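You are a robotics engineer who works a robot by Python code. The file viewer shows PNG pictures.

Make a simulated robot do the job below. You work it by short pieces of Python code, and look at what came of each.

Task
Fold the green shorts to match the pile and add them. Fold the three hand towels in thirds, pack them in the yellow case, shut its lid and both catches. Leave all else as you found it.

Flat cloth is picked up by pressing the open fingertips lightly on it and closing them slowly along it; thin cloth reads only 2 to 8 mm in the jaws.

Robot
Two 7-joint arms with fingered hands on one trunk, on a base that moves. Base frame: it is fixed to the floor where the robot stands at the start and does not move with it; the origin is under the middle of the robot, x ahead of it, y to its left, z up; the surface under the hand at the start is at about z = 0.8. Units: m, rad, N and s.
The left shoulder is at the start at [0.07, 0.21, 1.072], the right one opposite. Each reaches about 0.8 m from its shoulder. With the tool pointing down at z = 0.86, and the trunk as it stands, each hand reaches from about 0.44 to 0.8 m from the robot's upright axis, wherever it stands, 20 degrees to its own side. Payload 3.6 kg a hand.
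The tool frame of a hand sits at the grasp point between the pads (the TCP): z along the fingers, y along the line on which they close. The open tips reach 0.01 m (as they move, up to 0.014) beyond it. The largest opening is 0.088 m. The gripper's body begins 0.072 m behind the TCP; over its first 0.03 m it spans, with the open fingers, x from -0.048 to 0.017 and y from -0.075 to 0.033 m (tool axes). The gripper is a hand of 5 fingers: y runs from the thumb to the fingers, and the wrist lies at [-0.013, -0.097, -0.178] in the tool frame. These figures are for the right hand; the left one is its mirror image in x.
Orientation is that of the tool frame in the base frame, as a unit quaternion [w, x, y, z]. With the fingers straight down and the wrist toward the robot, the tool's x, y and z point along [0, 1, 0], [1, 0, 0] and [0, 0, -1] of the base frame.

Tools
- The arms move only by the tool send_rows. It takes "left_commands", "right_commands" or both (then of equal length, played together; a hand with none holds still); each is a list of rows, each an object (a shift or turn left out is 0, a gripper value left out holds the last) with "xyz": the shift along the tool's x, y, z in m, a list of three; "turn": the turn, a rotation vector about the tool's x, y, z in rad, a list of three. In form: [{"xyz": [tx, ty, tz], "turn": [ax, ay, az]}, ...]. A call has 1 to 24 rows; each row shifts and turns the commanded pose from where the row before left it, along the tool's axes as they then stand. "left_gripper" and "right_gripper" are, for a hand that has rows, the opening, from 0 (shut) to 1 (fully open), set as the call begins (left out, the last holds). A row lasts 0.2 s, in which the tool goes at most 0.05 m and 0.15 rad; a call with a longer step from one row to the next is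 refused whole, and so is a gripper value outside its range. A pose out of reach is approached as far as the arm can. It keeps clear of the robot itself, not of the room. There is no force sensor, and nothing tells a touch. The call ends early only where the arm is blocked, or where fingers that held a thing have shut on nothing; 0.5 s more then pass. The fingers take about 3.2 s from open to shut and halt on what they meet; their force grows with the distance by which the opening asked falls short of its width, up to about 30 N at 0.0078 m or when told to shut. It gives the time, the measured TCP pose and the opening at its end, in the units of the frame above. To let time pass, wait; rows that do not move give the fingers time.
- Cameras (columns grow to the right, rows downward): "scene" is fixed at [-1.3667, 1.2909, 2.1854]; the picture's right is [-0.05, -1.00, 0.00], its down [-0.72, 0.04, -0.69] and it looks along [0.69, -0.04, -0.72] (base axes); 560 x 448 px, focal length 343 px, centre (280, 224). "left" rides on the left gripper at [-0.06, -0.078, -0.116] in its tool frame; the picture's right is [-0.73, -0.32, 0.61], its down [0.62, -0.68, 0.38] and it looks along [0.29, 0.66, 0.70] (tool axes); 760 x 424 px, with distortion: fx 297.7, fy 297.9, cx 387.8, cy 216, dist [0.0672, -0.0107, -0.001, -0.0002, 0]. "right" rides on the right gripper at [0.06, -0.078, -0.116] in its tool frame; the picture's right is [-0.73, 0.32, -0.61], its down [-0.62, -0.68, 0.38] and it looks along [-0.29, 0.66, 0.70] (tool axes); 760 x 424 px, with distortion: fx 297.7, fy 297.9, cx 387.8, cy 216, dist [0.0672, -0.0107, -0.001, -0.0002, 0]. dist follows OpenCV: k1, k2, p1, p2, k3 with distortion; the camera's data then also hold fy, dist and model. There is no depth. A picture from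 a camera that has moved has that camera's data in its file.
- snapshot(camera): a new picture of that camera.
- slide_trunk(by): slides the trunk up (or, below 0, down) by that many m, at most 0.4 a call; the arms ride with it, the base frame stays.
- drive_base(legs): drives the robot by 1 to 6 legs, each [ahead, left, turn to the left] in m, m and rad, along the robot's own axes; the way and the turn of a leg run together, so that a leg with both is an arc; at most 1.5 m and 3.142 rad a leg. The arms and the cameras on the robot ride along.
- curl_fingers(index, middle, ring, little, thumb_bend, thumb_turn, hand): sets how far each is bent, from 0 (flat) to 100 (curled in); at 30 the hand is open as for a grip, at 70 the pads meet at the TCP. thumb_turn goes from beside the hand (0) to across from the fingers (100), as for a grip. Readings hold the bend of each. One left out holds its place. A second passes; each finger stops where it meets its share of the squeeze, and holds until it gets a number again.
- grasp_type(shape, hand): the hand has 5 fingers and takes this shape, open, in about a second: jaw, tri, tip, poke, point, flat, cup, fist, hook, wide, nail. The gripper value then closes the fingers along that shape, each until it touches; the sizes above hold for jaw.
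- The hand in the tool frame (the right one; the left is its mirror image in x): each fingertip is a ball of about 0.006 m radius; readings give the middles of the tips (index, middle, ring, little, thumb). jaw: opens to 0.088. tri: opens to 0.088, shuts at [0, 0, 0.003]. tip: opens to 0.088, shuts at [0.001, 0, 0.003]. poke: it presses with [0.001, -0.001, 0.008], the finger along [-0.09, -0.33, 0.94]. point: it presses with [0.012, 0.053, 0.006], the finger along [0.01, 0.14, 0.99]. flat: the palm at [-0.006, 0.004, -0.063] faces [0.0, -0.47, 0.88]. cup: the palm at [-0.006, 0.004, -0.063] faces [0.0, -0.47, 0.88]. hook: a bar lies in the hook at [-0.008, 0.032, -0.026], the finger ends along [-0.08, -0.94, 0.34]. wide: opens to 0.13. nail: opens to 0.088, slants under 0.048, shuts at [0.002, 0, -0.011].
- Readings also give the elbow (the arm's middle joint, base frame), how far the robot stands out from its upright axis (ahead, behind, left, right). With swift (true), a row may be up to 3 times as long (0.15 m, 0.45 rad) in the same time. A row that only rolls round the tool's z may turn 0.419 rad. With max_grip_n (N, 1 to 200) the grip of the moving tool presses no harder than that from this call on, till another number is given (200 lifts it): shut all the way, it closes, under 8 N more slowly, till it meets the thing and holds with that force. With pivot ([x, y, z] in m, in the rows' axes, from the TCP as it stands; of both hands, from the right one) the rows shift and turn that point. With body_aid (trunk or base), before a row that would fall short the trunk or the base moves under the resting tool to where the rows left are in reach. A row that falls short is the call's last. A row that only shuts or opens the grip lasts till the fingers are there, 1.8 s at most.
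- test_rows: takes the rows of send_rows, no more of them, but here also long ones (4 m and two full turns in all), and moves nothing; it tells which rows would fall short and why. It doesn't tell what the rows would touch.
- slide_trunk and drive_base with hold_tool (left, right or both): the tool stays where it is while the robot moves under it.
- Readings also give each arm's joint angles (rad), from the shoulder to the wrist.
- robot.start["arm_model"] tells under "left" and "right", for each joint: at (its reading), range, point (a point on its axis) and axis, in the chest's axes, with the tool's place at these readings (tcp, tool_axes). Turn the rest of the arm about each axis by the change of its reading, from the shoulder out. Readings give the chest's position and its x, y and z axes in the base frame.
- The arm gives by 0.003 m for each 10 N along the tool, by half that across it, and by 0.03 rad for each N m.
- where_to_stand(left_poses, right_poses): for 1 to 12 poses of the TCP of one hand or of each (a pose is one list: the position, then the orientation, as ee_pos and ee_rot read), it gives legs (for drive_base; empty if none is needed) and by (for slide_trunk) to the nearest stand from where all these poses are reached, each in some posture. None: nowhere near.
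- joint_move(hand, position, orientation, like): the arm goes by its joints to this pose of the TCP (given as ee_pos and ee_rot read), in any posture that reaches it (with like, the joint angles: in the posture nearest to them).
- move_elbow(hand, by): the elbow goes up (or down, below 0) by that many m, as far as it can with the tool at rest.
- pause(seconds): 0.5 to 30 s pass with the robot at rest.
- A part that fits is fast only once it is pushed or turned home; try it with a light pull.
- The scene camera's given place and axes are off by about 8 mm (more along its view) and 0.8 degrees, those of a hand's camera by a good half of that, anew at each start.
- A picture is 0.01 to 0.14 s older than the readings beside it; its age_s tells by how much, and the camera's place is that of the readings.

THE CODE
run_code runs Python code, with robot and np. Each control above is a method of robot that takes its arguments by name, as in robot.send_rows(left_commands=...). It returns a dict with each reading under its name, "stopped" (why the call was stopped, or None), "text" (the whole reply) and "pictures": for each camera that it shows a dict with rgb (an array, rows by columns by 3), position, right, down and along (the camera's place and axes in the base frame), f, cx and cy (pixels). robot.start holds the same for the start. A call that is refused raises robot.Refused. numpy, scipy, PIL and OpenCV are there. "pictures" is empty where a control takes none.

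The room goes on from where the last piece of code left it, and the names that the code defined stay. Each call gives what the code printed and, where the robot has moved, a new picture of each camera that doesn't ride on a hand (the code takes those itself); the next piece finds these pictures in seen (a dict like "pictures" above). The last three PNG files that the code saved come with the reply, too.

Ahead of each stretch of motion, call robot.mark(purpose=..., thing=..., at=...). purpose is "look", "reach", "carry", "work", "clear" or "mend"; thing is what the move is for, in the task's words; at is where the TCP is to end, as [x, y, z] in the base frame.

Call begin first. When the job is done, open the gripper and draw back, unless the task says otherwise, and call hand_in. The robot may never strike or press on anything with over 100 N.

Request:
begin()

```text
The code runs in /workdir/runs/start0.
time: 0.0
left_ee_pos: [0.3503, 0.448, 0.994]
left_ee_rot: [0.0, 0.707, 0.707, -0.001]
left_opening: 0.0877
left_shape: jaw
left_bend: [30.0, 30.0, 30.0, 30.0, 30.0, 97.0]
left_fingertips: [[-0.005, 0.0491, 0.0018], [0.0088, 0.0497, 0.0035], [0.0237, 0.0502, 0.0003], [0.0359, 0.0488, -0.0164], [0.0004, -0.0499, 0.0007]]
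left_joint angles: [-1.134, 1.211, 1.627, 2.197, 1.548, -1.414, 0.271]
left_elbow: [-0.004, 0.508, 1.039]
right_ee_pos: [0.5875, 0.0376, 0.9706]
right_ee_rot: [0.0, 0.707, 0.707, 0.0]
right_opening: 0.0877
right_shape: jaw
right_bend: [30.0, 30.0, 30.0, 30.0, 30.0, 97.0]
right_fingertips: [[0.0055, 0.0488, 0.0017], [-0.0085, 0.0499, 0.0031], [-0.0233, 0.05, 0.0001], [-0.0366, 0.0476, -0.0164], [0.0008, -0.0501, 0.0005]]
right_joint angles: [2.016, 0.157, -1.925, 1.456, -1.74, 1.169, -1.773]
right_elbow: [0.352, -0.232, 1.195]
trunk travel left (down, up): [-0.607, 0.333]
robot x, y, heading: [-0.0016, 0.0006, -0.003]
stands out: [0.65, 0.27, 0.57, 0.3]
chest position: [0.0022, 0.0018, 1.0715]
chest axes: [[1.0, 0.0, -0.0021], [0.0, 1.0, -0.0017], [0.0021, 0.0017, 1.0]]
at 0 s; pictures: scene
```

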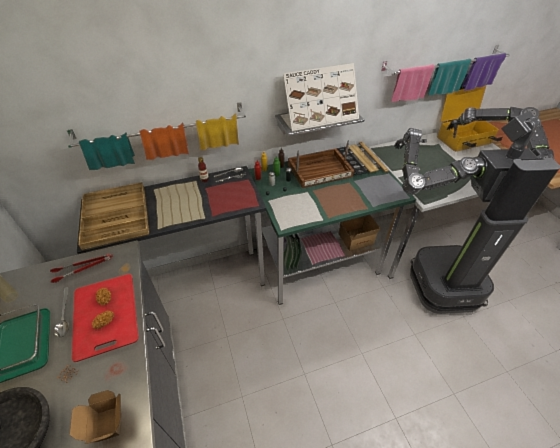

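```python
from PIL import Image
import json
print(robot.start.keys())
print(robot.start['arm_model'])
def save(p,name,scale=1):
    im=Image.fromarray(p['rgb'])
    if scale!=1: im=im.resize((int(im.width*scale),int(im.height*scale)),Image.LANCZOS)
    im.save(name)
s=robot.snapshot(camera='scene')['pictures']['scene']
save(s,'scene.png',3)
l=robot.snapshot(camera='left')['pictures']['left'];save(l,'l.png',2)
r=robot.snapshot(camera='right')['pictures']['right'];save(r,'r.png',2)
print({k:v for k,v in l.items() if k!='rgb'})
print({k:v for k,v in s.items() if k!='rgb'})
```

```text
dict_keys(['stopped', 'text', 'time', 'left_ee_pos', 'left_ee_rot', 'left_opening', 'left_shape', 'left_bend', 'left_fingertips', 'left_joint angles', 'left_elbow', 'right_ee_pos', 'right_ee_rot', 'right_opening', 'right_shape', 'right_bend', 'right_fingertips', 'right_joint angles', 'right_elbow', 'trunk travel left (down, up)', 'robot x, y, heading', 'stands out', 'chest position', 'chest axes', 'pictures', 'arm_model'])
{'left': {'at': [-1.13429, 1.21108, 1.62595, 2.19685, 1.54776, -1.41424, 0.26965], 'range': [[-1.15192, 2.96706], [-0.40143, 2.56563], [-2.56563, 2.56563], [0.03491, 2.51327], [-2.86234, 2.86234], [-1.41372, 1.41372], [-3.00197, 3.00197]], 'point': [[0.0678, 0.1405, 0.0005], [0.0678, 0.2085, 0.0006], [0.0384, 0.2946, -0.013], [-0.006, 0.5059, -0.0317], [0.08, 0.5093, 0.0143], [0.249, 0.4569, 0.1033], [0.2822, 0.457, 0.0594]], 'axis': [[0.0, -1.0, -0.0017], [0.4247, 0.0015, -0.9053], [0.3187, -0.9363, 0.1479], [0.4708, 0.0209, -0.882], [-0.8533, 0.2645, -0.4493], [-0.2129, -0.9634, -0.1627], [-0.6031, -0.0014, 0.7976]], 'slides': [False, False, False, False, False, False, False], 'tcp': [0.3462, 0.4447, -0.0744], 'tool_axes': [[0.0004, 1.0, 0.0021], [1.0, -0.0004, 0.0017], [0.0017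, 0.0021, -1.0]]}, 'right': {'at': [2.01551, 0.15778, -1.9258, 1.45473, -1.7394, 1.16885, -1.77325], 'range': [[-1.15192, 2.96706], [-0.40143, 2.56563], [-2.56563, 2.56563], [0.03491, 2.51327], [-2.86234, 2.86234], [-1.41372, 1.41372], [-3.00197, 3.00197]], 'point': [[0.0678, -0.1442, 0.0], [0.0678, -0.2121, -0.0001], [0.1497, -0.2266, 0.0392], [0.3492, -0.2336, 0.1235], [0.4099, -0.1572, 0.1183], [0.4859, 0.0214, 0.0792], [0.5192, 0.0215, 0.0354]], 'axis': [[0.0, -1.0, -0.0017], [0.432, 0.0015, -0.9019], [0.8907, -0.1578, 0.4264], [-0.3558, 0.3419, 0.8698], [0.3842, 0.9019, -0.1973], [-0.7802, 0.2029, -0.5918], [0.6046, 0.0019, -0.7965]], 'slides': [False, False, False, False, False, False, False], 'tcp': [0.5835, 0.0345, -0.0982], 'tool_axes': [[0.0002, 1.0, 0.0026], [1.0, -0.0002, 0.0036], [0.0036, 0.0026, -1.0]]}}
{'position': array([0.2716, 0.3899, 1.1107]), 'right': array([-0.3255, -0.726 , -0.6058]), 'down': array([-0.6817,  0.6241, -0.3818]), 'along': array([ 0.6553,  0.2887, -0.698 ]), 'f': 297.7, 'cx': 387.8, 'cy': 216.0, 'fy': 297.9, 'dist': array([ 0.0672, -0.0107, -0.001 , -0.0002,  0.    ]), 'model': 'radial', 'age_s': 0.047}
{'position': array([-1.3667,  1.2909,  2.1854]), 'right': array([-0.0516, -0.9987,  0.    ]), 'down': array([-0.7236,  0.0374, -0.6892]), 'along': array([ 0.6883, -0.0356, -0.7246]), 'f': 343.1, 'cx': 280.0, 'cy': 224.0, 'age_s': 0.093}
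at 0 s; pictures: scene.png, l.png, r.png
```

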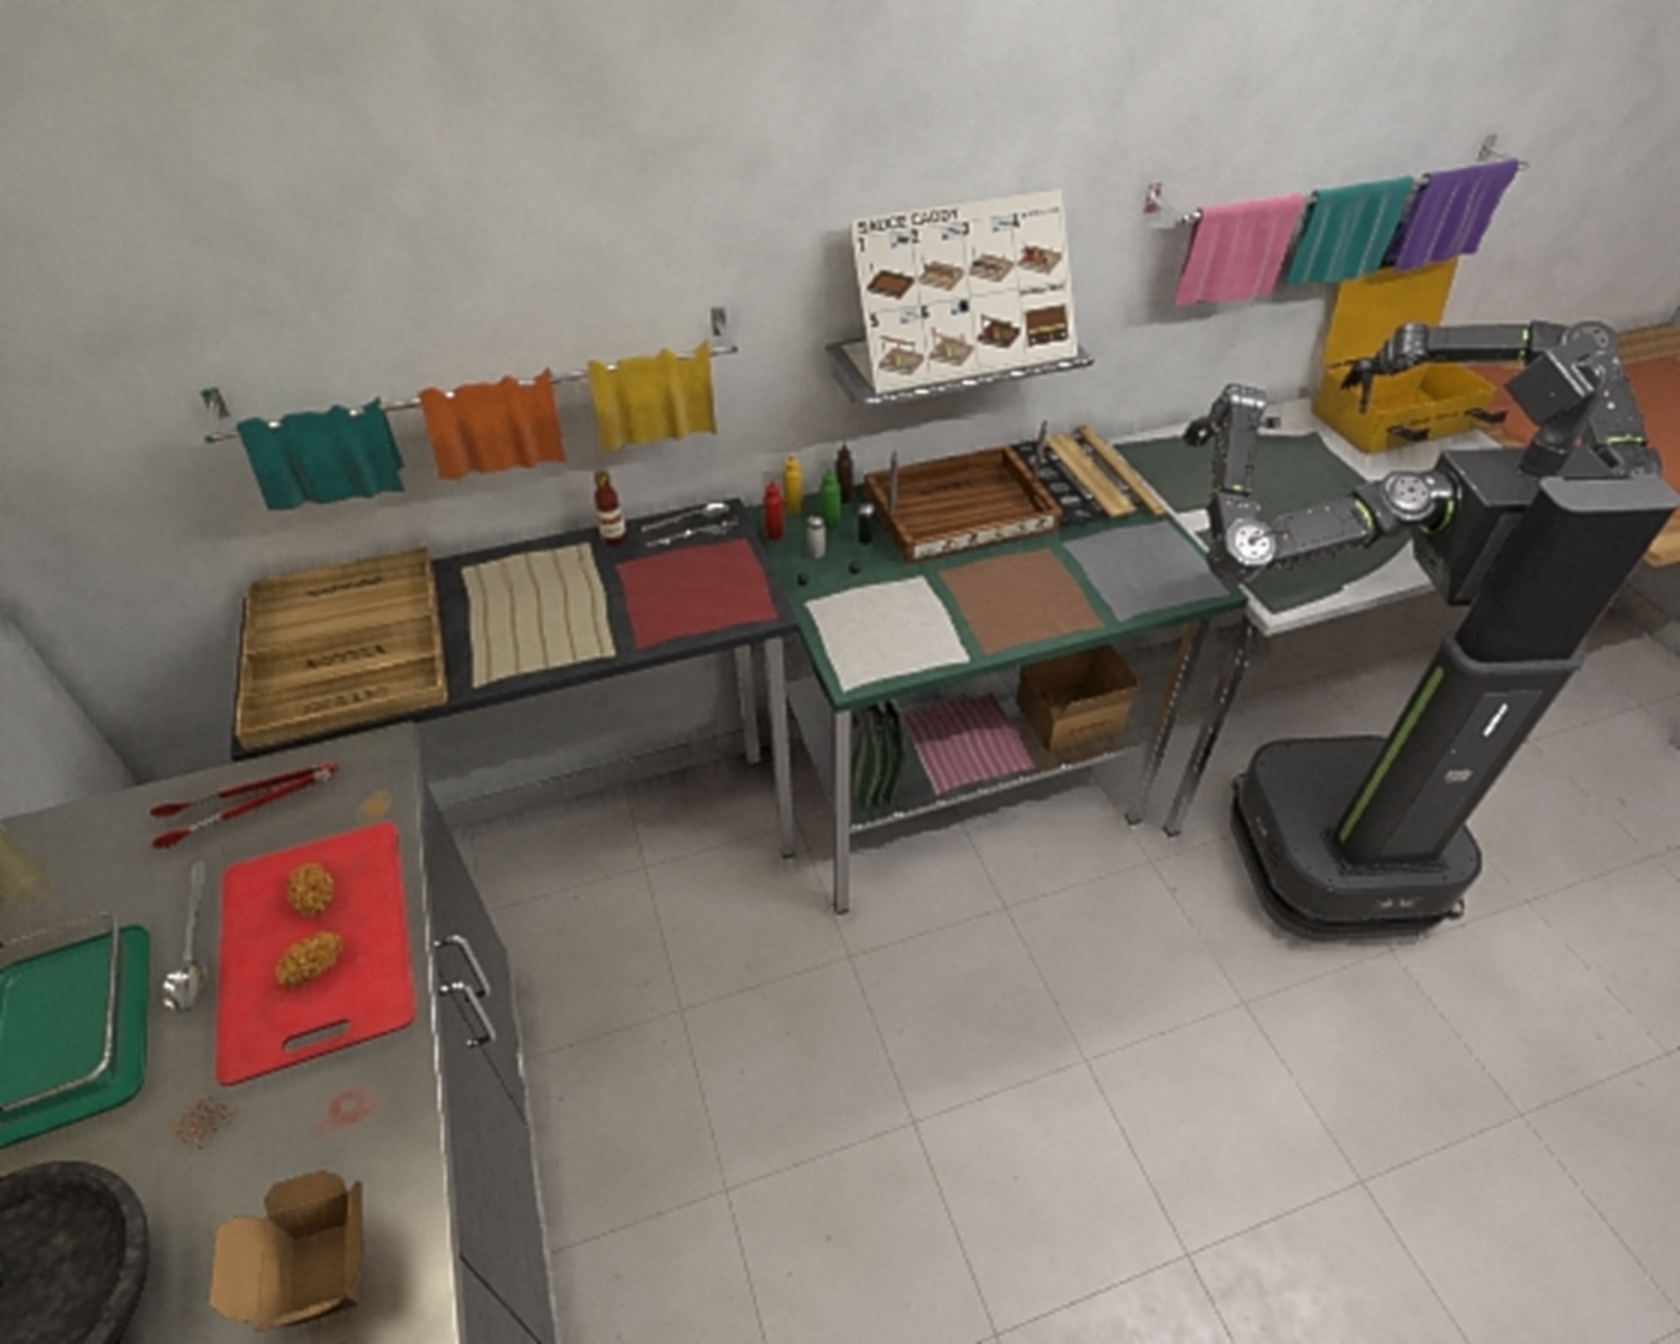

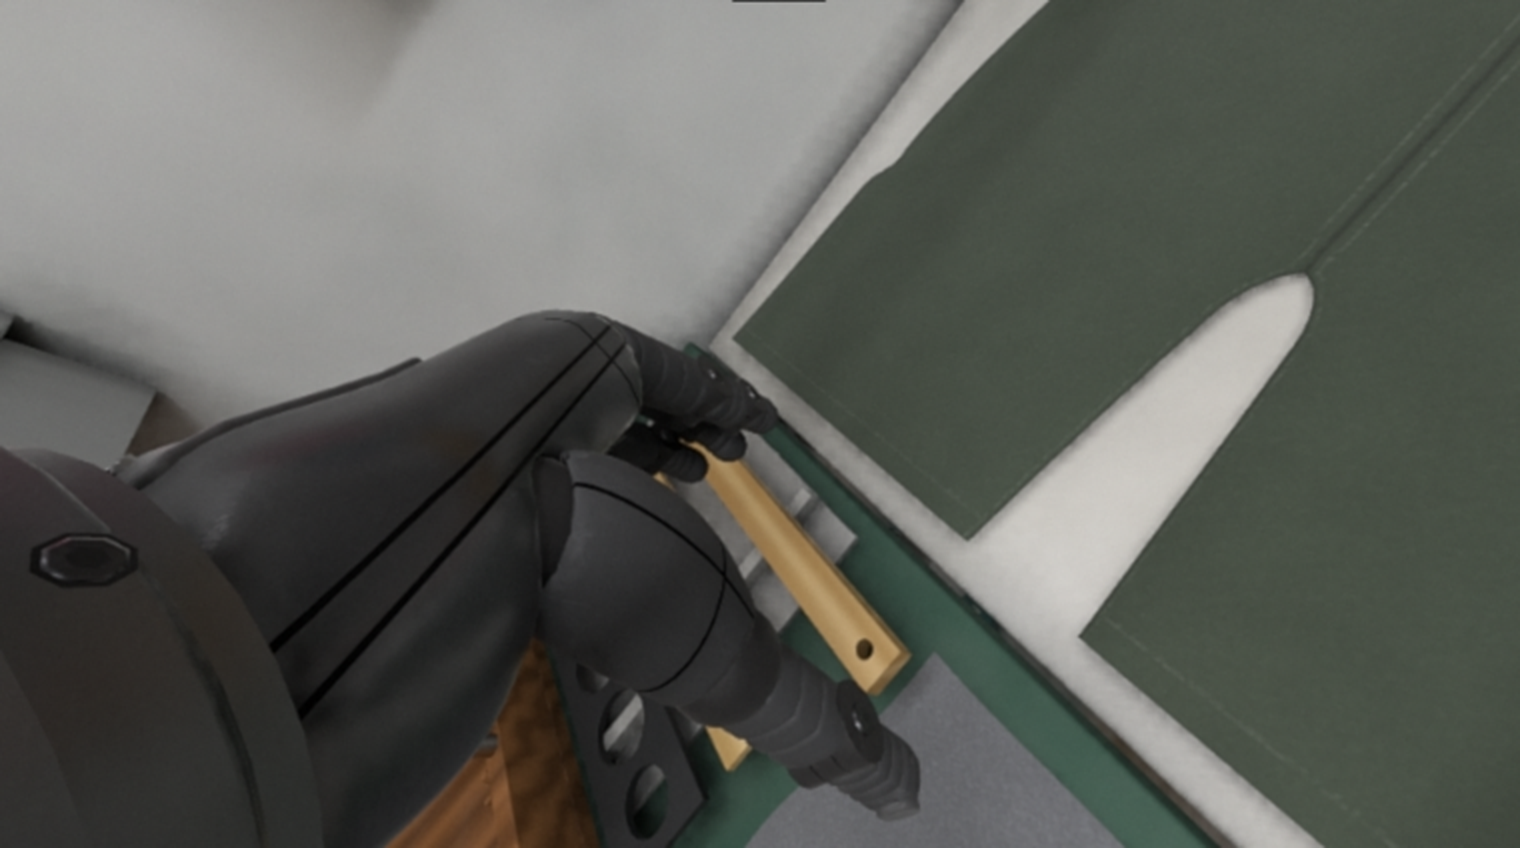

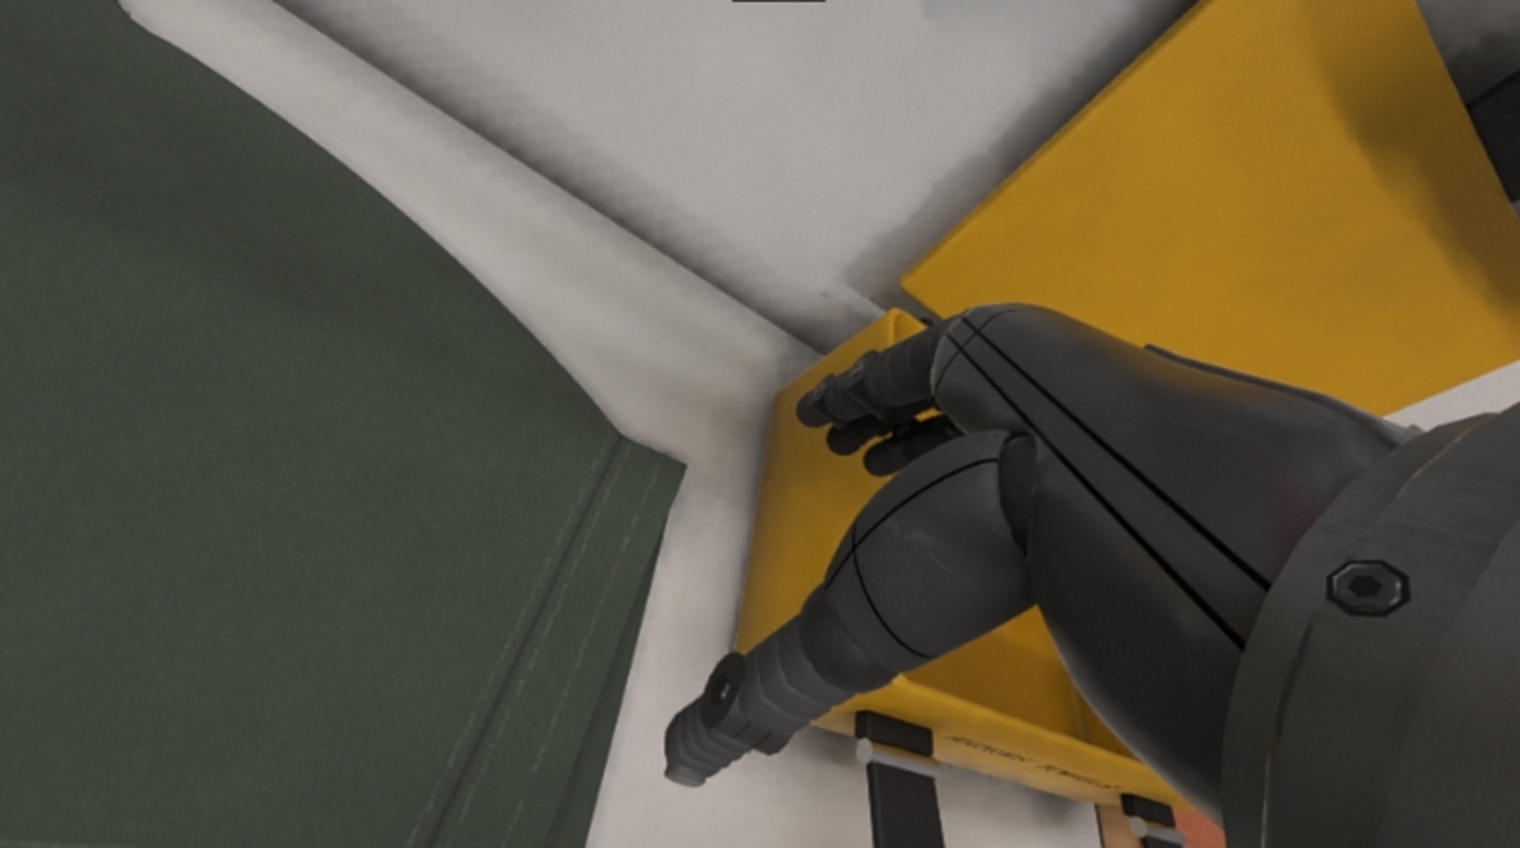

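```python
import cv2
from scipy.spatial.transform import Rotation as Rot
def camK(p):
    K=np.array([[p['f'],0,p['cx']],[0,p.get('fy',p['f']),p['cy']],[0,0,1.]])
    d=np.array(p.get('dist',np.zeros(5)),float)
    R=np.array([p['right'],p['down'],p['along']])
    return K,d,R,np.array(p['position'])
def proj(p,P):
    K,d,R,c=camK(p)
    P=np.atleast_2d(P).astype(float)
    Q=(P-c)@R.T
    x=Q[:,0]/Q[:,2];y=Q[:,1]/Q[:,2]
    r2=x*x+y*y
    k=1+d[0]*r2+d[1]*r2*r2+d[4]*r2**3
    xd=x*k+2*d[2]*x*y+d[3]*(r2+2*x*x); yd=y*k+d[2]*(r2+2*y*y)+2*d[3]*x*y
    uv=np.stack([K[0,0]*xd+K[0,2],K[1,1]*yd+K[1,2]],1)
    uv[(Q[:,2]<0.01)|(r2>4.0)]=-1e4
    return uv
def ray(p,u,v):
    K,d,R,c=camK(p)
    xy=cv2.undistortPointsIter(np.array([[[u,v]]],float),K,d,None,None,(3,50,1e-9))[0,0]
    dd=R.T@np.array([xy[0],xy[1],1.]);return c,dd/np.linalg.norm(dd)
def onz(p,u,v,z):
    c,dd=ray(p,u,v);return c+dd*(z-c[2])/dd[2]
def tri(obs):
    A=np.zeros((3,3));b=np.zeros(3)
    rs=[]
    for p,u,v in obs:
        c,dd=ray(p,u,v);M=np.eye(3)-np.outer(dd,dd);A+=M;b+=M@c;rs.append((c,M))
    X=np.linalg.solve(A,b)
    return X,[round(float(np.linalg.norm(M@(X-c))),4) for c,M in rs]
def ortho(p,z,xr,yr,res=0.001,grid=0.1):
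    xs=np.arange(xr[1],xr[0],-res);ys=np.arange(yr[1],yr[0],-res)
    X,Y=np.meshgrid(xs,ys,indexing='ij')
    uv=proj(p,np.stack([X.ravel(),Y.ravel(),np.full(X.size,z)],1)).astype(np.float32)
    im=cv2.remap(p['rgb'],uv[:,0].reshape(X.shape),uv[:,1].reshape(X.shape),cv2.INTER_CUBIC)
    im=np.ascontiguousarray(im)
    if grid:
        for gx in np.arange(np.ceil(xr[0]/grid)*grid,xr[1],grid):
            i=int((xr[1]-gx)/res);im[i:i+1,::3]=(0,255,255);cv2.putText(im,'%.2f'%gx,(2,i-2),0,0.45,(255,255,0),1)
        for gy in np.arange(np.ceil(yr[0]/grid)*grid,yr[1],grid):
            j=int((yr[1]-gy)/res);im[::3,j:j+1]=(0,255,255);cv2.putText(im,'%.2f'%gy,(j+2,12),0,0.45,(255,255,0),1)
    return im
Image.fromarray(ortho(s,0.8,(-0.5,1.2),(-1.2,2.2),0.002,0.2)).save('o1.png')
Image.fromarray(ortho(l,0.8,(0.1,1.0),(-0.4,0.9))).save('o2.png')
Image.fromarray(ortho(r,0.8,(0.1,1.0),(-0.6,0.7))).save('o3.png')
s0,l0,r0=s,l,r
```

```text
at 0 s; pictures: o1.png, o2.png, o3.png
```

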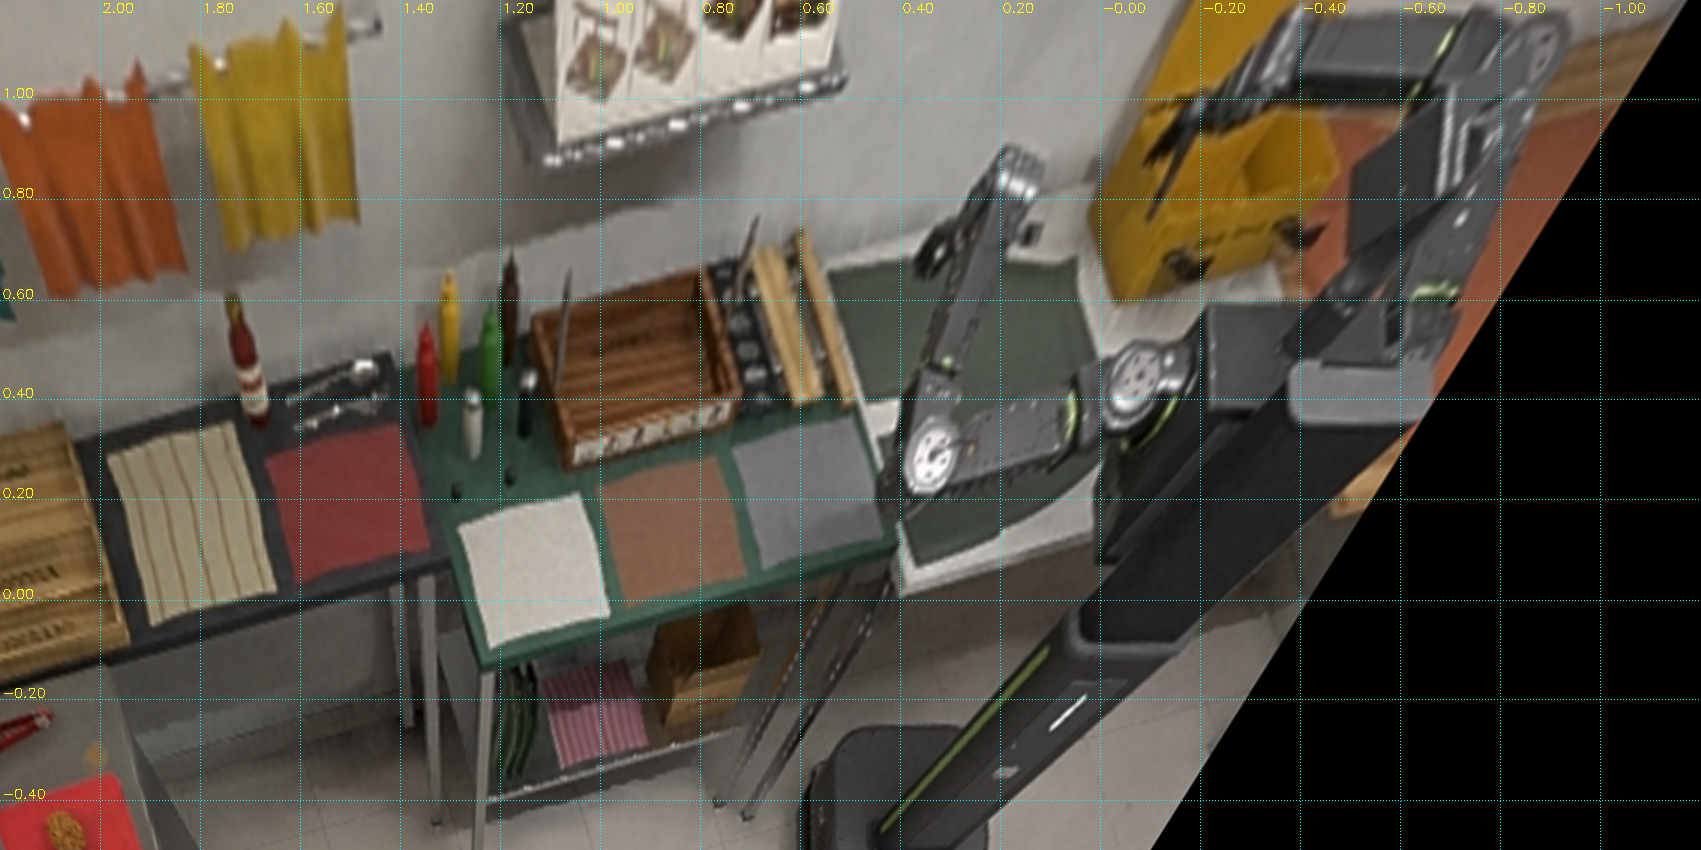

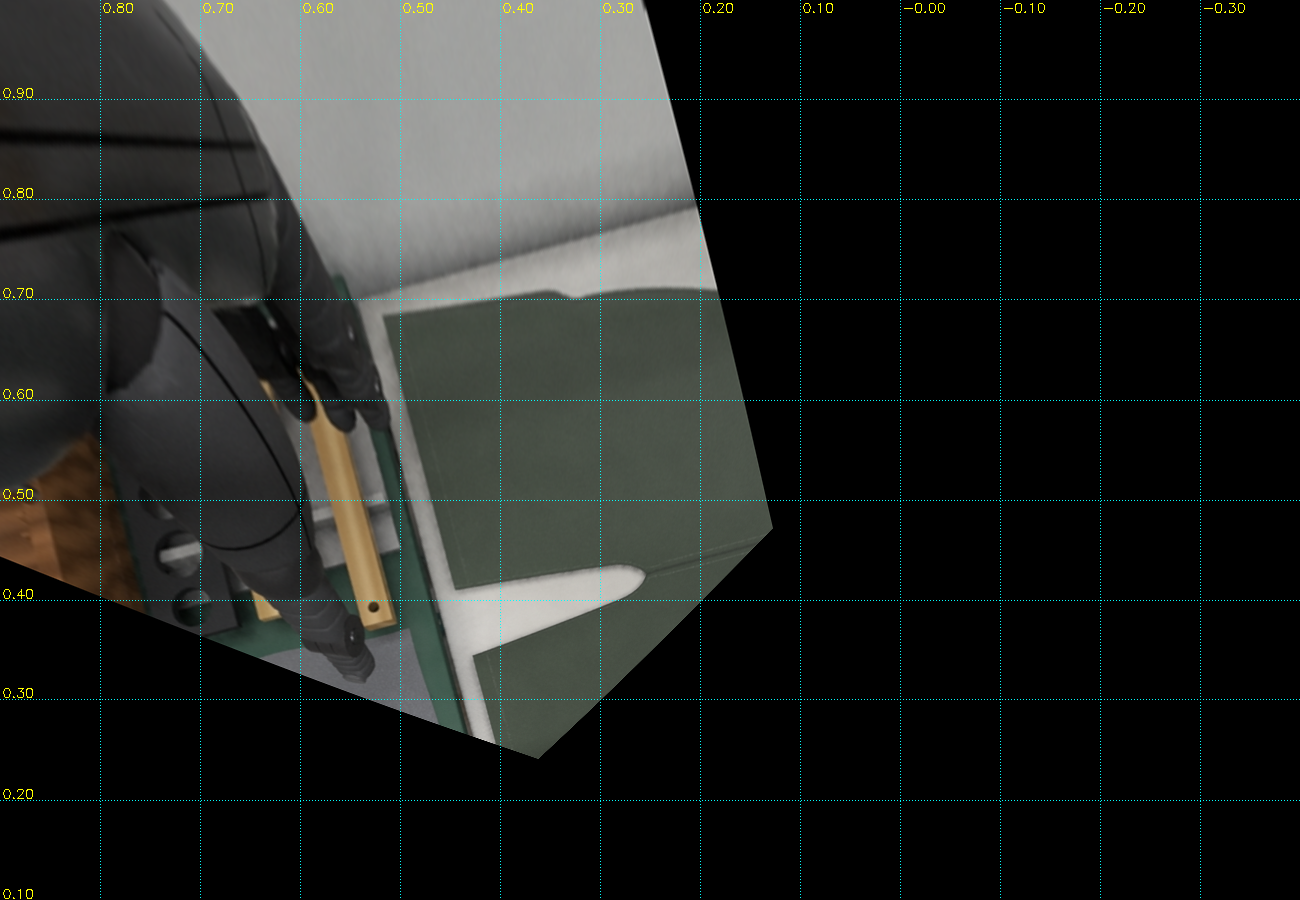

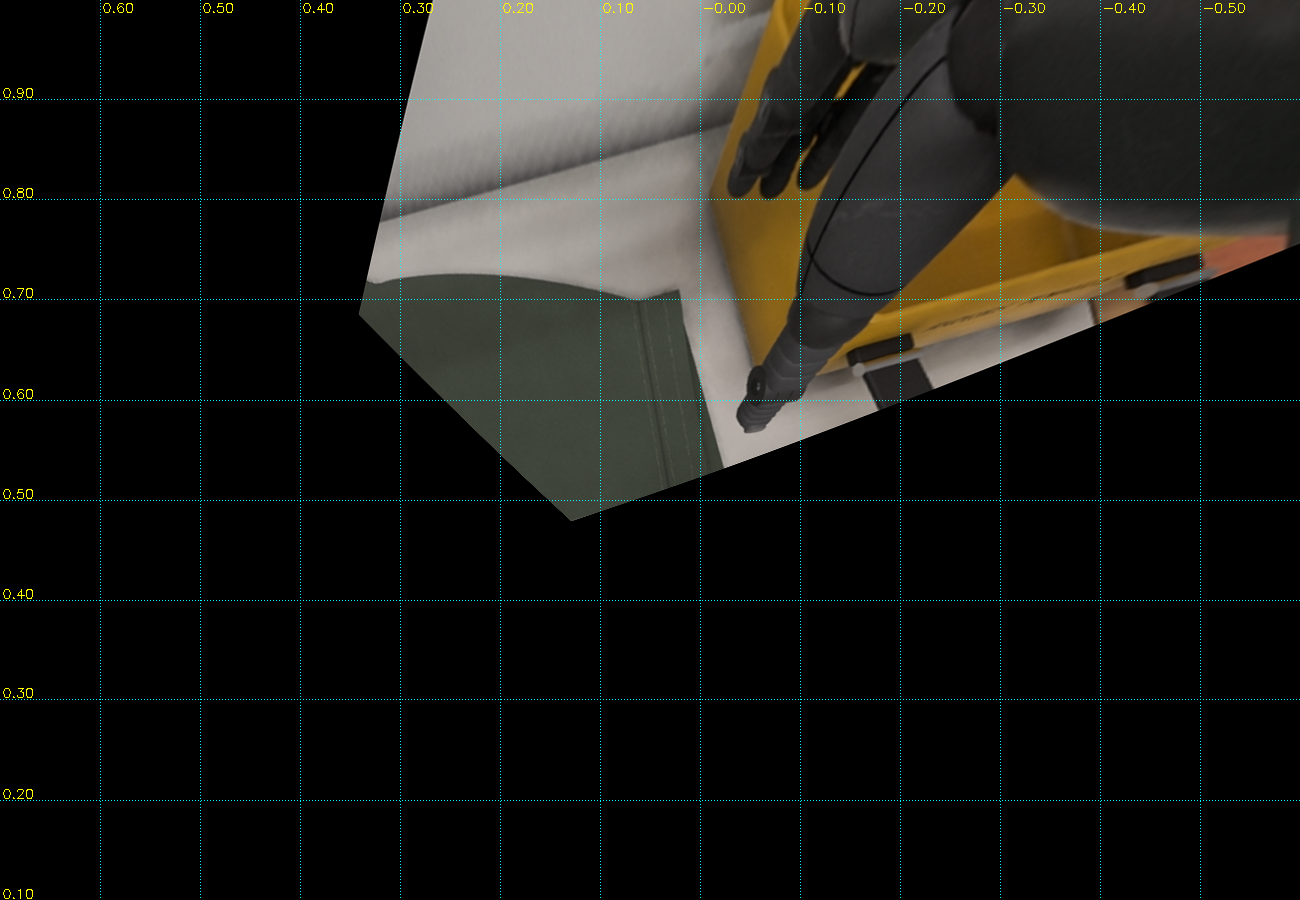

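```python
ims=[robot.snapshot(camera='scene')['pictures']['scene']['rgb'].astype(float) for i in range(8)]
avg=np.mean(ims,0).astype(np.uint8)
def crop(a,box,sc,name):
    im=Image.fromarray(a).crop(box);im.resize((int(im.width*sc),int(im.height*sc)),Image.BICUBIC).save(name)
crop(avg,(360,40,560,240),6,'a.png')
crop(avg,(240,130,430,290),7,'b.png')
crop(avg,(50,90,280,260),6,'c.png')
print(tri([(l0,882/2,172/2),(r0,120/2,5/2)]))
print(tri([(l0,735/2,338/2),(s0,1117/3,446/3)]))
print(tri([(r0,686/2,464/2),(s0,1316/3,432/3)]))
print(tri([(l0,934/2,654/2),(s0,1168/3,520/3)]))
```

```text
(array([0.72272597, 0.33689841, 0.78985787]), [0.0031, 0.0031])
(array([0.69512591, 0.52018442, 0.77760866]), [0.0088, 0.0088])
(array([0.73939181, 0.01121081, 0.75984876]), [0.0002, 0.0002])
(array([0.37006534, 0.4911374 , 0.79802231]), [0.0018, 0.0018])
at 0 s; pictures: a.png, b.png, c.png
```

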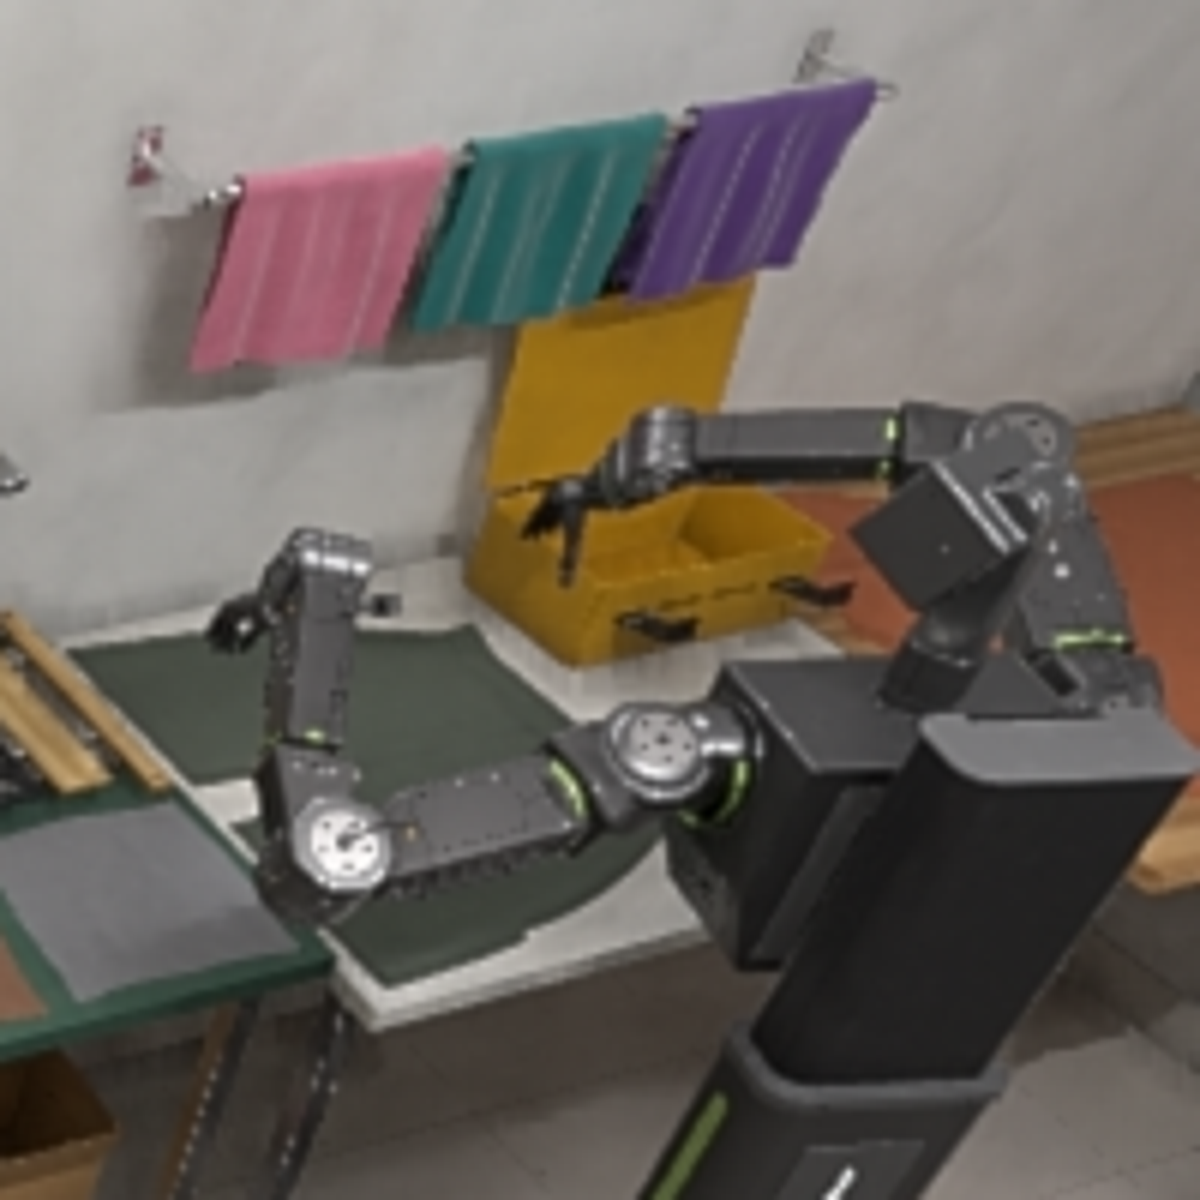

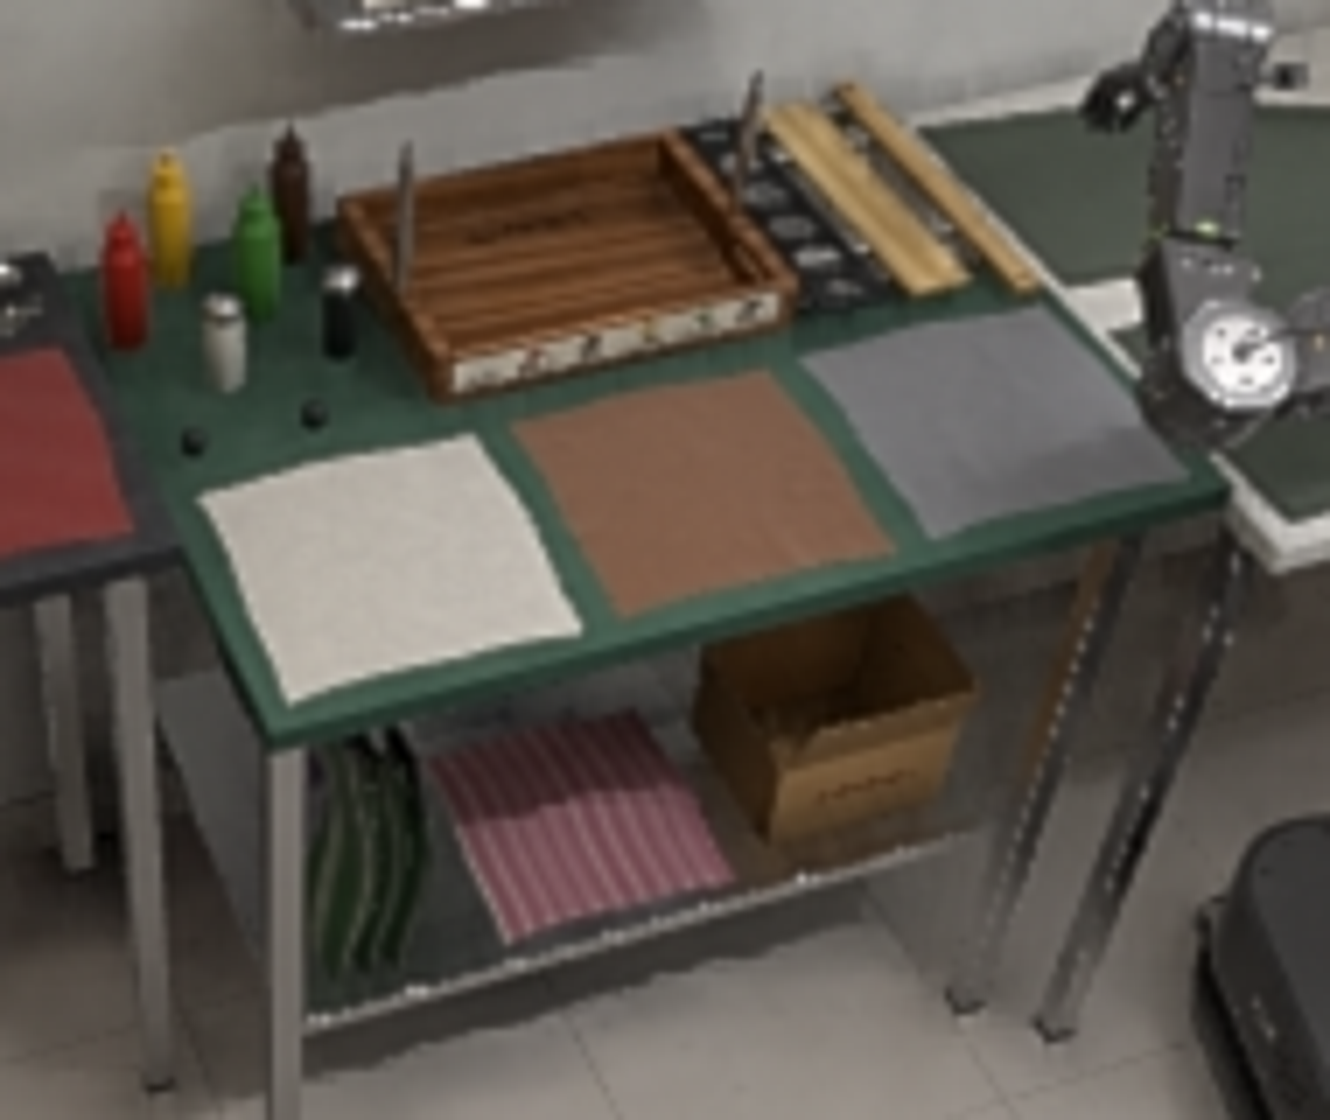

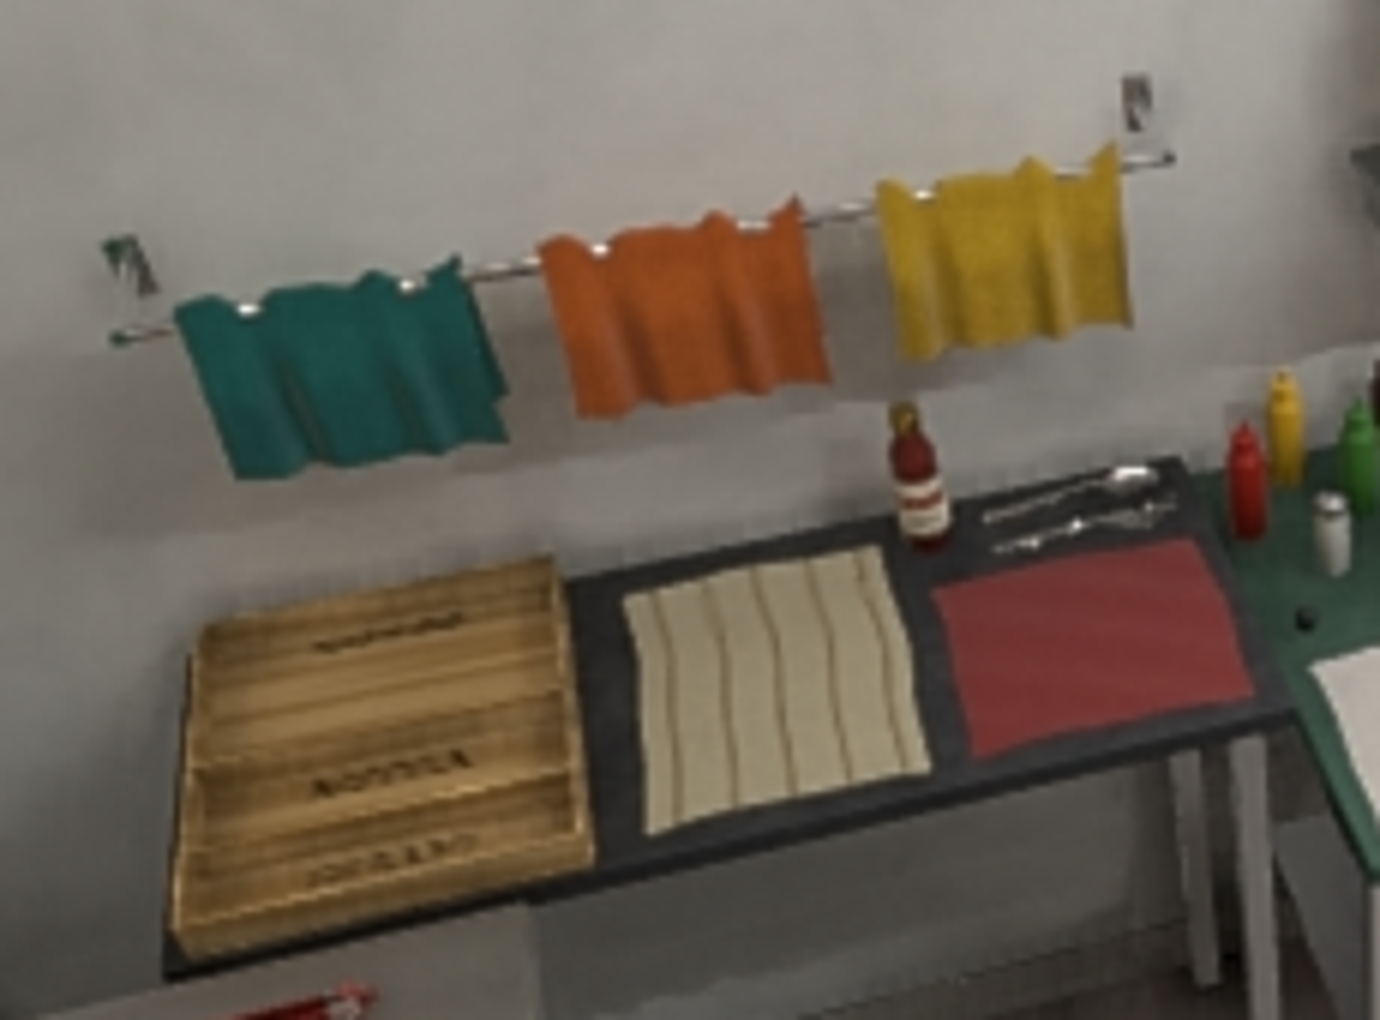

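```python
AM=robot.start['arm_model']
def q2R(q): return Rot.from_quat([q[1],q[2],q[3],q[0]]).as_matrix()
def R2q(R):
    q=Rot.from_matrix(R).as_quat();return [float(q[3]),float(q[0]),float(q[1]),float(q[2])]
def Rz(a): return Rot.from_rotvec([0,0,a]).as_matrix()
def rv(v): return Rot.from_rotvec(v).as_matrix()
R0=np.array([[0,1,0],[1,0,0],[0,0,-1.]]).T
D=np.pi/180
def ori(yaw,pitch=0,roll=0):
    # yaw deg about base z; pitch>0: fingers lean forward (toward tool y); roll about tool y
    return Rz(yaw*D)@R0@rv([-pitch*D,0,0])@rv([0,roll*D,0])
def _rod(a,t):
    K=np.array([[0,-a[2],a[1]],[a[2],0,-a[0]],[-a[1],a[0],0]])
    return np.eye(3)+np.sin(t)*K+(1-np.cos(t))*K@K
MOD={}
for h in('left','right'):
    m=AM[h];ax=np.array(m['axis']);ax/=np.linalg.norm(ax,axis=1)[:,None]
    MOD[h]=dict(at=np.array(m['at']),rg=np.array(m['range']),pt=np.array(m['point']),ax=ax,tcp=np.array(m['tcp']),Rt=Rot.from_matrix(np.array(m['tool_axes']).T).as_matrix())
def fk(h,q):
    m=MOD[h];R=np.eye(3);t=np.zeros(3);P=[];A=[]
    for i in range(7):
        P.append(R@m['pt'][i]+t);A.append(R@m['ax'][i])
        Ri=_rod(m['ax'][i],q[i]-m['at'][i]);ti=m['pt'][i]-Ri@m['pt'][i]
        t=R@ti+t;R=R@Ri
    return R@m['tcp']+t,R@m['Rt'],np.array(P),np.array(A)
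def ik(h,p,R,q0,it=60,margin=0.03):
    m=MOD[h];q=np.array(q0,float);lo=m['rg'][:,0]+margin;hi=m['rg'][:,1]-margin
    q=np.clip(q,lo,hi)
    for k in range(it):
        pp,RR,P,A=fk(h,q)
        e=np.r_[p-pp,0.25*Rot.from_matrix(R@RR.T).as_rotvec()]
        if np.linalg.norm(e)<3e-4:break
        J=np.vstack([np.cross(A,pp-P).T,0.25*A.T])
        act=np.ones(7,bool)
        for _ in range(3):
            Ja=J*act
            dq=Ja.T@np.linalg.solve(Ja@Ja.T+1e-4*np.eye(6),e)
            bad=((q<=lo+1e-9)&(dq<0))|((q>=hi-1e-9)&(dq>0))
            if not bad.any():break
            act&=~bad
        n=np.abs(dq).max()
        if n>0.3:dq*=0.3/n
        q=np.clip(q+dq,lo,hi)
    return q,np.linalg.norm(e)
ST=dict(robot.start)
CMD={}
def sync(h=None):
    for k in([h] if h else['left','right']):
        CMD[k]=(np.array(ST[k+'_ee_pos'],float),q2R(ST[k+'_ee_rot']))
sync()
def upd(r):
    for k,v in r.items():
        if k not in('pictures',):ST[k]=v
    return r
def show(r=None):
    r=r or ST
    print('t',r['time'],'stopped',r.get('stopped'),'base',r['robot x, y, heading'],'chest',r['chest position'])
    for h in('left','right'):
        p=np.array(r[h+'_ee_pos']);R=q2R(r[h+'_ee_rot'])
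        print(' ',h,p,'err',np.round(p-CMD[h][0],4),'rot',round(float(Rot.from_matrix(R@CMD[h][1].T).magnitude()),3),'open',r[h+'_opening'],'q',r[h+'_joint angles'],'elb',r[h+'_elbow'])
def poses2rows(start,poses):
    p,R=start;rows=[]
    for pp,RR in poses:
        rows.append({'xyz':[float(x) for x in R.T@(np.array(pp)-p)],'turn':[float(x) for x in Rot.from_matrix(R.T@RR).as_rotvec()]})
        p,R=np.array(pp),RR
    return rows
def lerp(a,b,t):
    return (np.array(a[0])*(1-t)+np.array(b[0])*t, a[1]@rv(t*Rot.from_matrix(a[1].T@b[1]).as_rotvec()))
def nsteps(a,b,v=0.04,w=0.13):
    return max(1,int(np.ceil(max(np.linalg.norm(np.array(a[0])-np.array(b[0]))/v,Rot.from_matrix(a[1].T@b[1]).magnitude()/w)-1e-9)))
def path(wl=None,wr=None,v=0.04,w=0.13):
    W={'left':wl,'right':wr};hs=[h for h in W if W[h]]
    out={h:[] for h in hs};cur={h:CMD[h] for h in hs}
    N=max(len(W[h]) for h in hs)
    for i in range(N):
        tg={h:W[h][min(i,len(W[h])-1)] for h in hs}
        vv=v[i] if isinstance(v,(list,tuple)) else v
        n=max(nsteps(cur[h],tg[h],vv,w) for h in hs)
        for h in hs:
            out[h]+=[lerp(cur[h],tg[h],(k+1)/n) for k in range(n)];cur[h]=(np.array(tg[h][0],float),tg[h][1])
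    return out
def test(wl=None,wr=None):
    kw={}
    if wl:kw['left_commands']=poses2rows(CMD['left'],wl)
    if wr:kw['right_commands']=poses2rows(CMD['right'],wr)
    r=robot.test_rows(**kw);print(r['text']);return r
def play(P,gl=None,gr=None,quiet=False,**extra):
    n=len(next(iter(P.values())));nch=int(np.ceil(n/24));sz=int(np.ceil(n/nch))
    for i in range(0,n,sz):
        kw=dict(extra)
        for h in P: kw[h+'_commands']=poses2rows(CMD[h],P[h][i:i+sz])
        if gl is not None and 'left' in P:kw['left_gripper']=gl
        if gr is not None and 'right' in P:kw['right_gripper']=gr
        r=upd(robot.send_rows(**kw))
        for h in P: CMD[h]=P[h][i:i+sz][-1]
        if r['stopped']:
            show();print(r['text']);sync();return r
    if not quiet:show()
    return r
def go(wl=None,wr=None,gl=None,gr=None,v=0.04,w=0.13,**extra):
    return play(path(wl,wr,v,w),gl,gr,**extra)
def snap(c):
    r=robot.snapshot(camera=c);return r['pictures'][c]
for h in('left','right'):
    print(fk(h,ST[h+'_joint angles'])[0]+ST['chest position'])
# virtual camera of a pose
CAMT={'left':(np.array([-0.06,-0.078,-0.116]),),'right':(np.array([0.06,-0.078,-0.116]),)}
for h,p in(('left',l0),('right',r0)):
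    pp,R=CMD[h];CAMT[h]=(R.T@(p['position']-pp),R.T@p['right'],R.T@p['down'],R.T@p['along'],p)
    print(CAMT[h][:4])
def vcam(h,pose):
    pp,R=pose;c=CAMT[h];d=dict(c[4]);d.update(position=pp+R@c[0],right=R@c[1],down=R@c[2],along=R@c[3]);return d
def vshow(h,pose,pts,name):
    d=vcam(h,pose);im=d['rgb'].copy()
    for poly in pts:
        uv=proj(d,np.array(poly))
        cv2.polylines(im,[uv.astype(np.int32)],True,(255,0,0),2)
    Image.fromarray(im).save(name)
reg=[[(0.2,-0.05,.8),(0.55,0.0,.8),(0.65,-0.38,.8),(0.3,-0.45,.8)]]
pose=(np.array([0.42,-0.20,1.10]),ori(-50,-10));vshow('right',pose,reg,'a.png');test(wr=[pose])
pose=(np.array([0.36,-0.30,1.08]),ori(-10,-20));vshow('right',pose,reg,'b.png');test(wr=[pose])
pose=(np.array([0.30,-0.30,1.08]),ori(0,0));vshow('right',pose,reg,'c.png');test(wr=[pose])
```

```text
[0.3484748  0.44644243 0.99754976]
[0.58520298 0.03698189 0.97353507]
(array([-0.05826493, -0.07886493, -0.11650627]), array([-0.72514209, -0.32464209,  0.60728606]), array([ 0.62464009, -0.68115991,  0.38188071]), array([0.28968632, 0.65628632, 0.69666339]))
(array([ 0.0605, -0.0793, -0.1165]), array([-0.7263,  0.3227, -0.6069]), array([-0.6229, -0.6824,  0.3826]), array([-0.2906,  0.6559,  0.6967]))
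every row is in reach
right fingertips at the last pose, as now bent (base frame): [[0.453, -0.234, 1.09], [0.443, -0.244, 1.089], [0.433, -0.253, 1.092], [0.423, -0.262, 1.108], [0.387, -0.163, 1.108]]
right hand would fall short: row 1 (row 1: joint 1, 6 at its end (1 is at the shoulder); short by 0.046 m and 0.035 rad; another posture of the arm reaches the last pose; with body_aid the robot looks for a place from which the rows are in reach)
right fingertips at the last pose, as now bent (base frame): [[0.404, -0.304, 1.062], [0.402, -0.318, 1.061], [0.401, -0.332, 1.063], [0.402, -0.345, 1.079], [0.312, -0.293, 1.097]]
right hand would fall short: row 1 (row 1: joint 1, 6 at its end (1 is at the shoulder); short by 0.087 m and 0.0 rad; another posture of the arm reaches the last pose; with body_aid the robot looks for a place from which the rows are in reach)
right fingertips at the last pose, as now bent (base frame): [[0.348, -0.296, 1.079], [0.349, -0.31, 1.078], [0.349, -0.324, 1.081], [0.347, -0.337, 1.097], [0.249, -0.301, 1.08]]
at 0 s; pictures: scene, a.png, b.png, c.png
```

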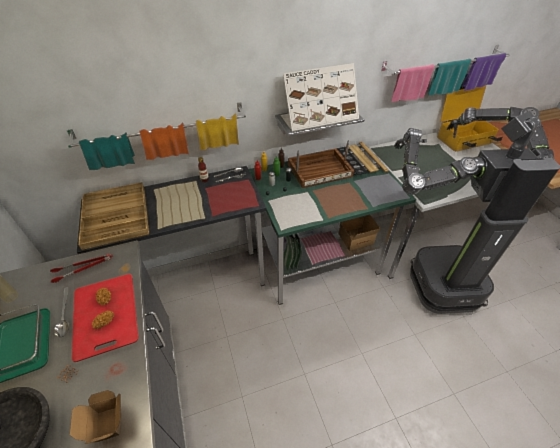

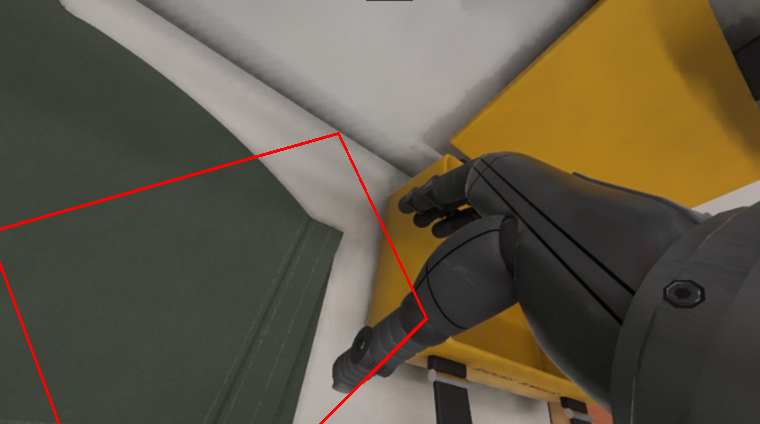

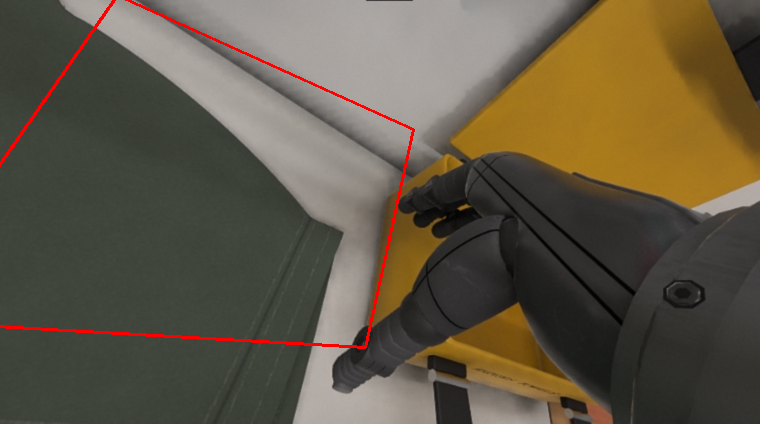

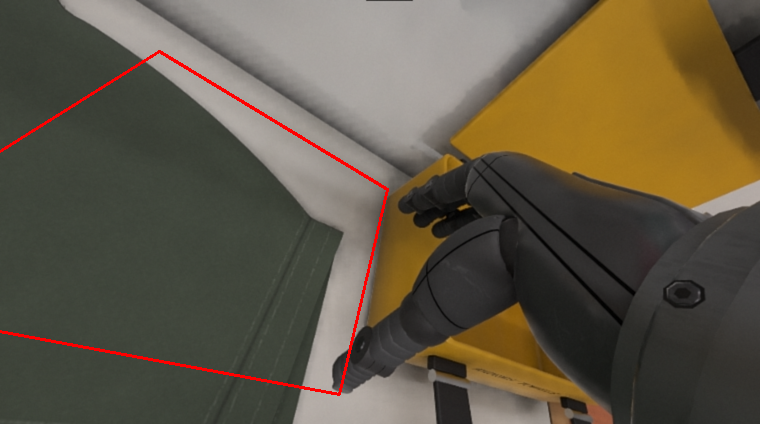

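```python
pose=(np.array([0.42,-0.22,1.08]),ori(-38,-10));test(wr=[pose])
robot.mark(purpose='look',thing='pile of shorts',at=[0.42,-0.22,1.08])
go(wr=[(np.array([0.53,-0.03,1.04]),ori(-12,-3)),pose],v=0.045)
r1=snap('right');save(r1,'r.png',2)
Image.fromarray(ortho(r1,0.79,(0.05,1.0),(-0.8,0.4))).save('o.png')
```

```text
every row is in reach
right fingertips at the last pose, as now bent (base frame): [[0.46, -0.246, 1.07], [0.452, -0.258, 1.069], [0.443, -0.269, 1.072], [0.436, -0.28, 1.088], [0.38, -0.19, 1.088]]
t 3.0 stopped None base [-0.0016, 0.0006, -0.003] chest [0.0013, 0.0008, 1.0722]
  left [0.3502 0.4478 0.9942] err [-0.0001 -0.0002  0.0002] rot 0.003 open 0.0877 q [-1.136, 1.211, 1.621, 2.192, 1.548, -1.41, 0.267] elb [-0.004, 0.508, 1.04]
  right [ 0.418  -0.2213  1.0808] err [-0.002  -0.0013  0.0008] rot 0.004 open 0.0877 q [2.868, 0.737, -2.421, 2.086, -1.218, 1.417, -1.529] elb [0.156, -0.402, 1.298]
at 3 s; pictures: scene, r.png, o.png
```

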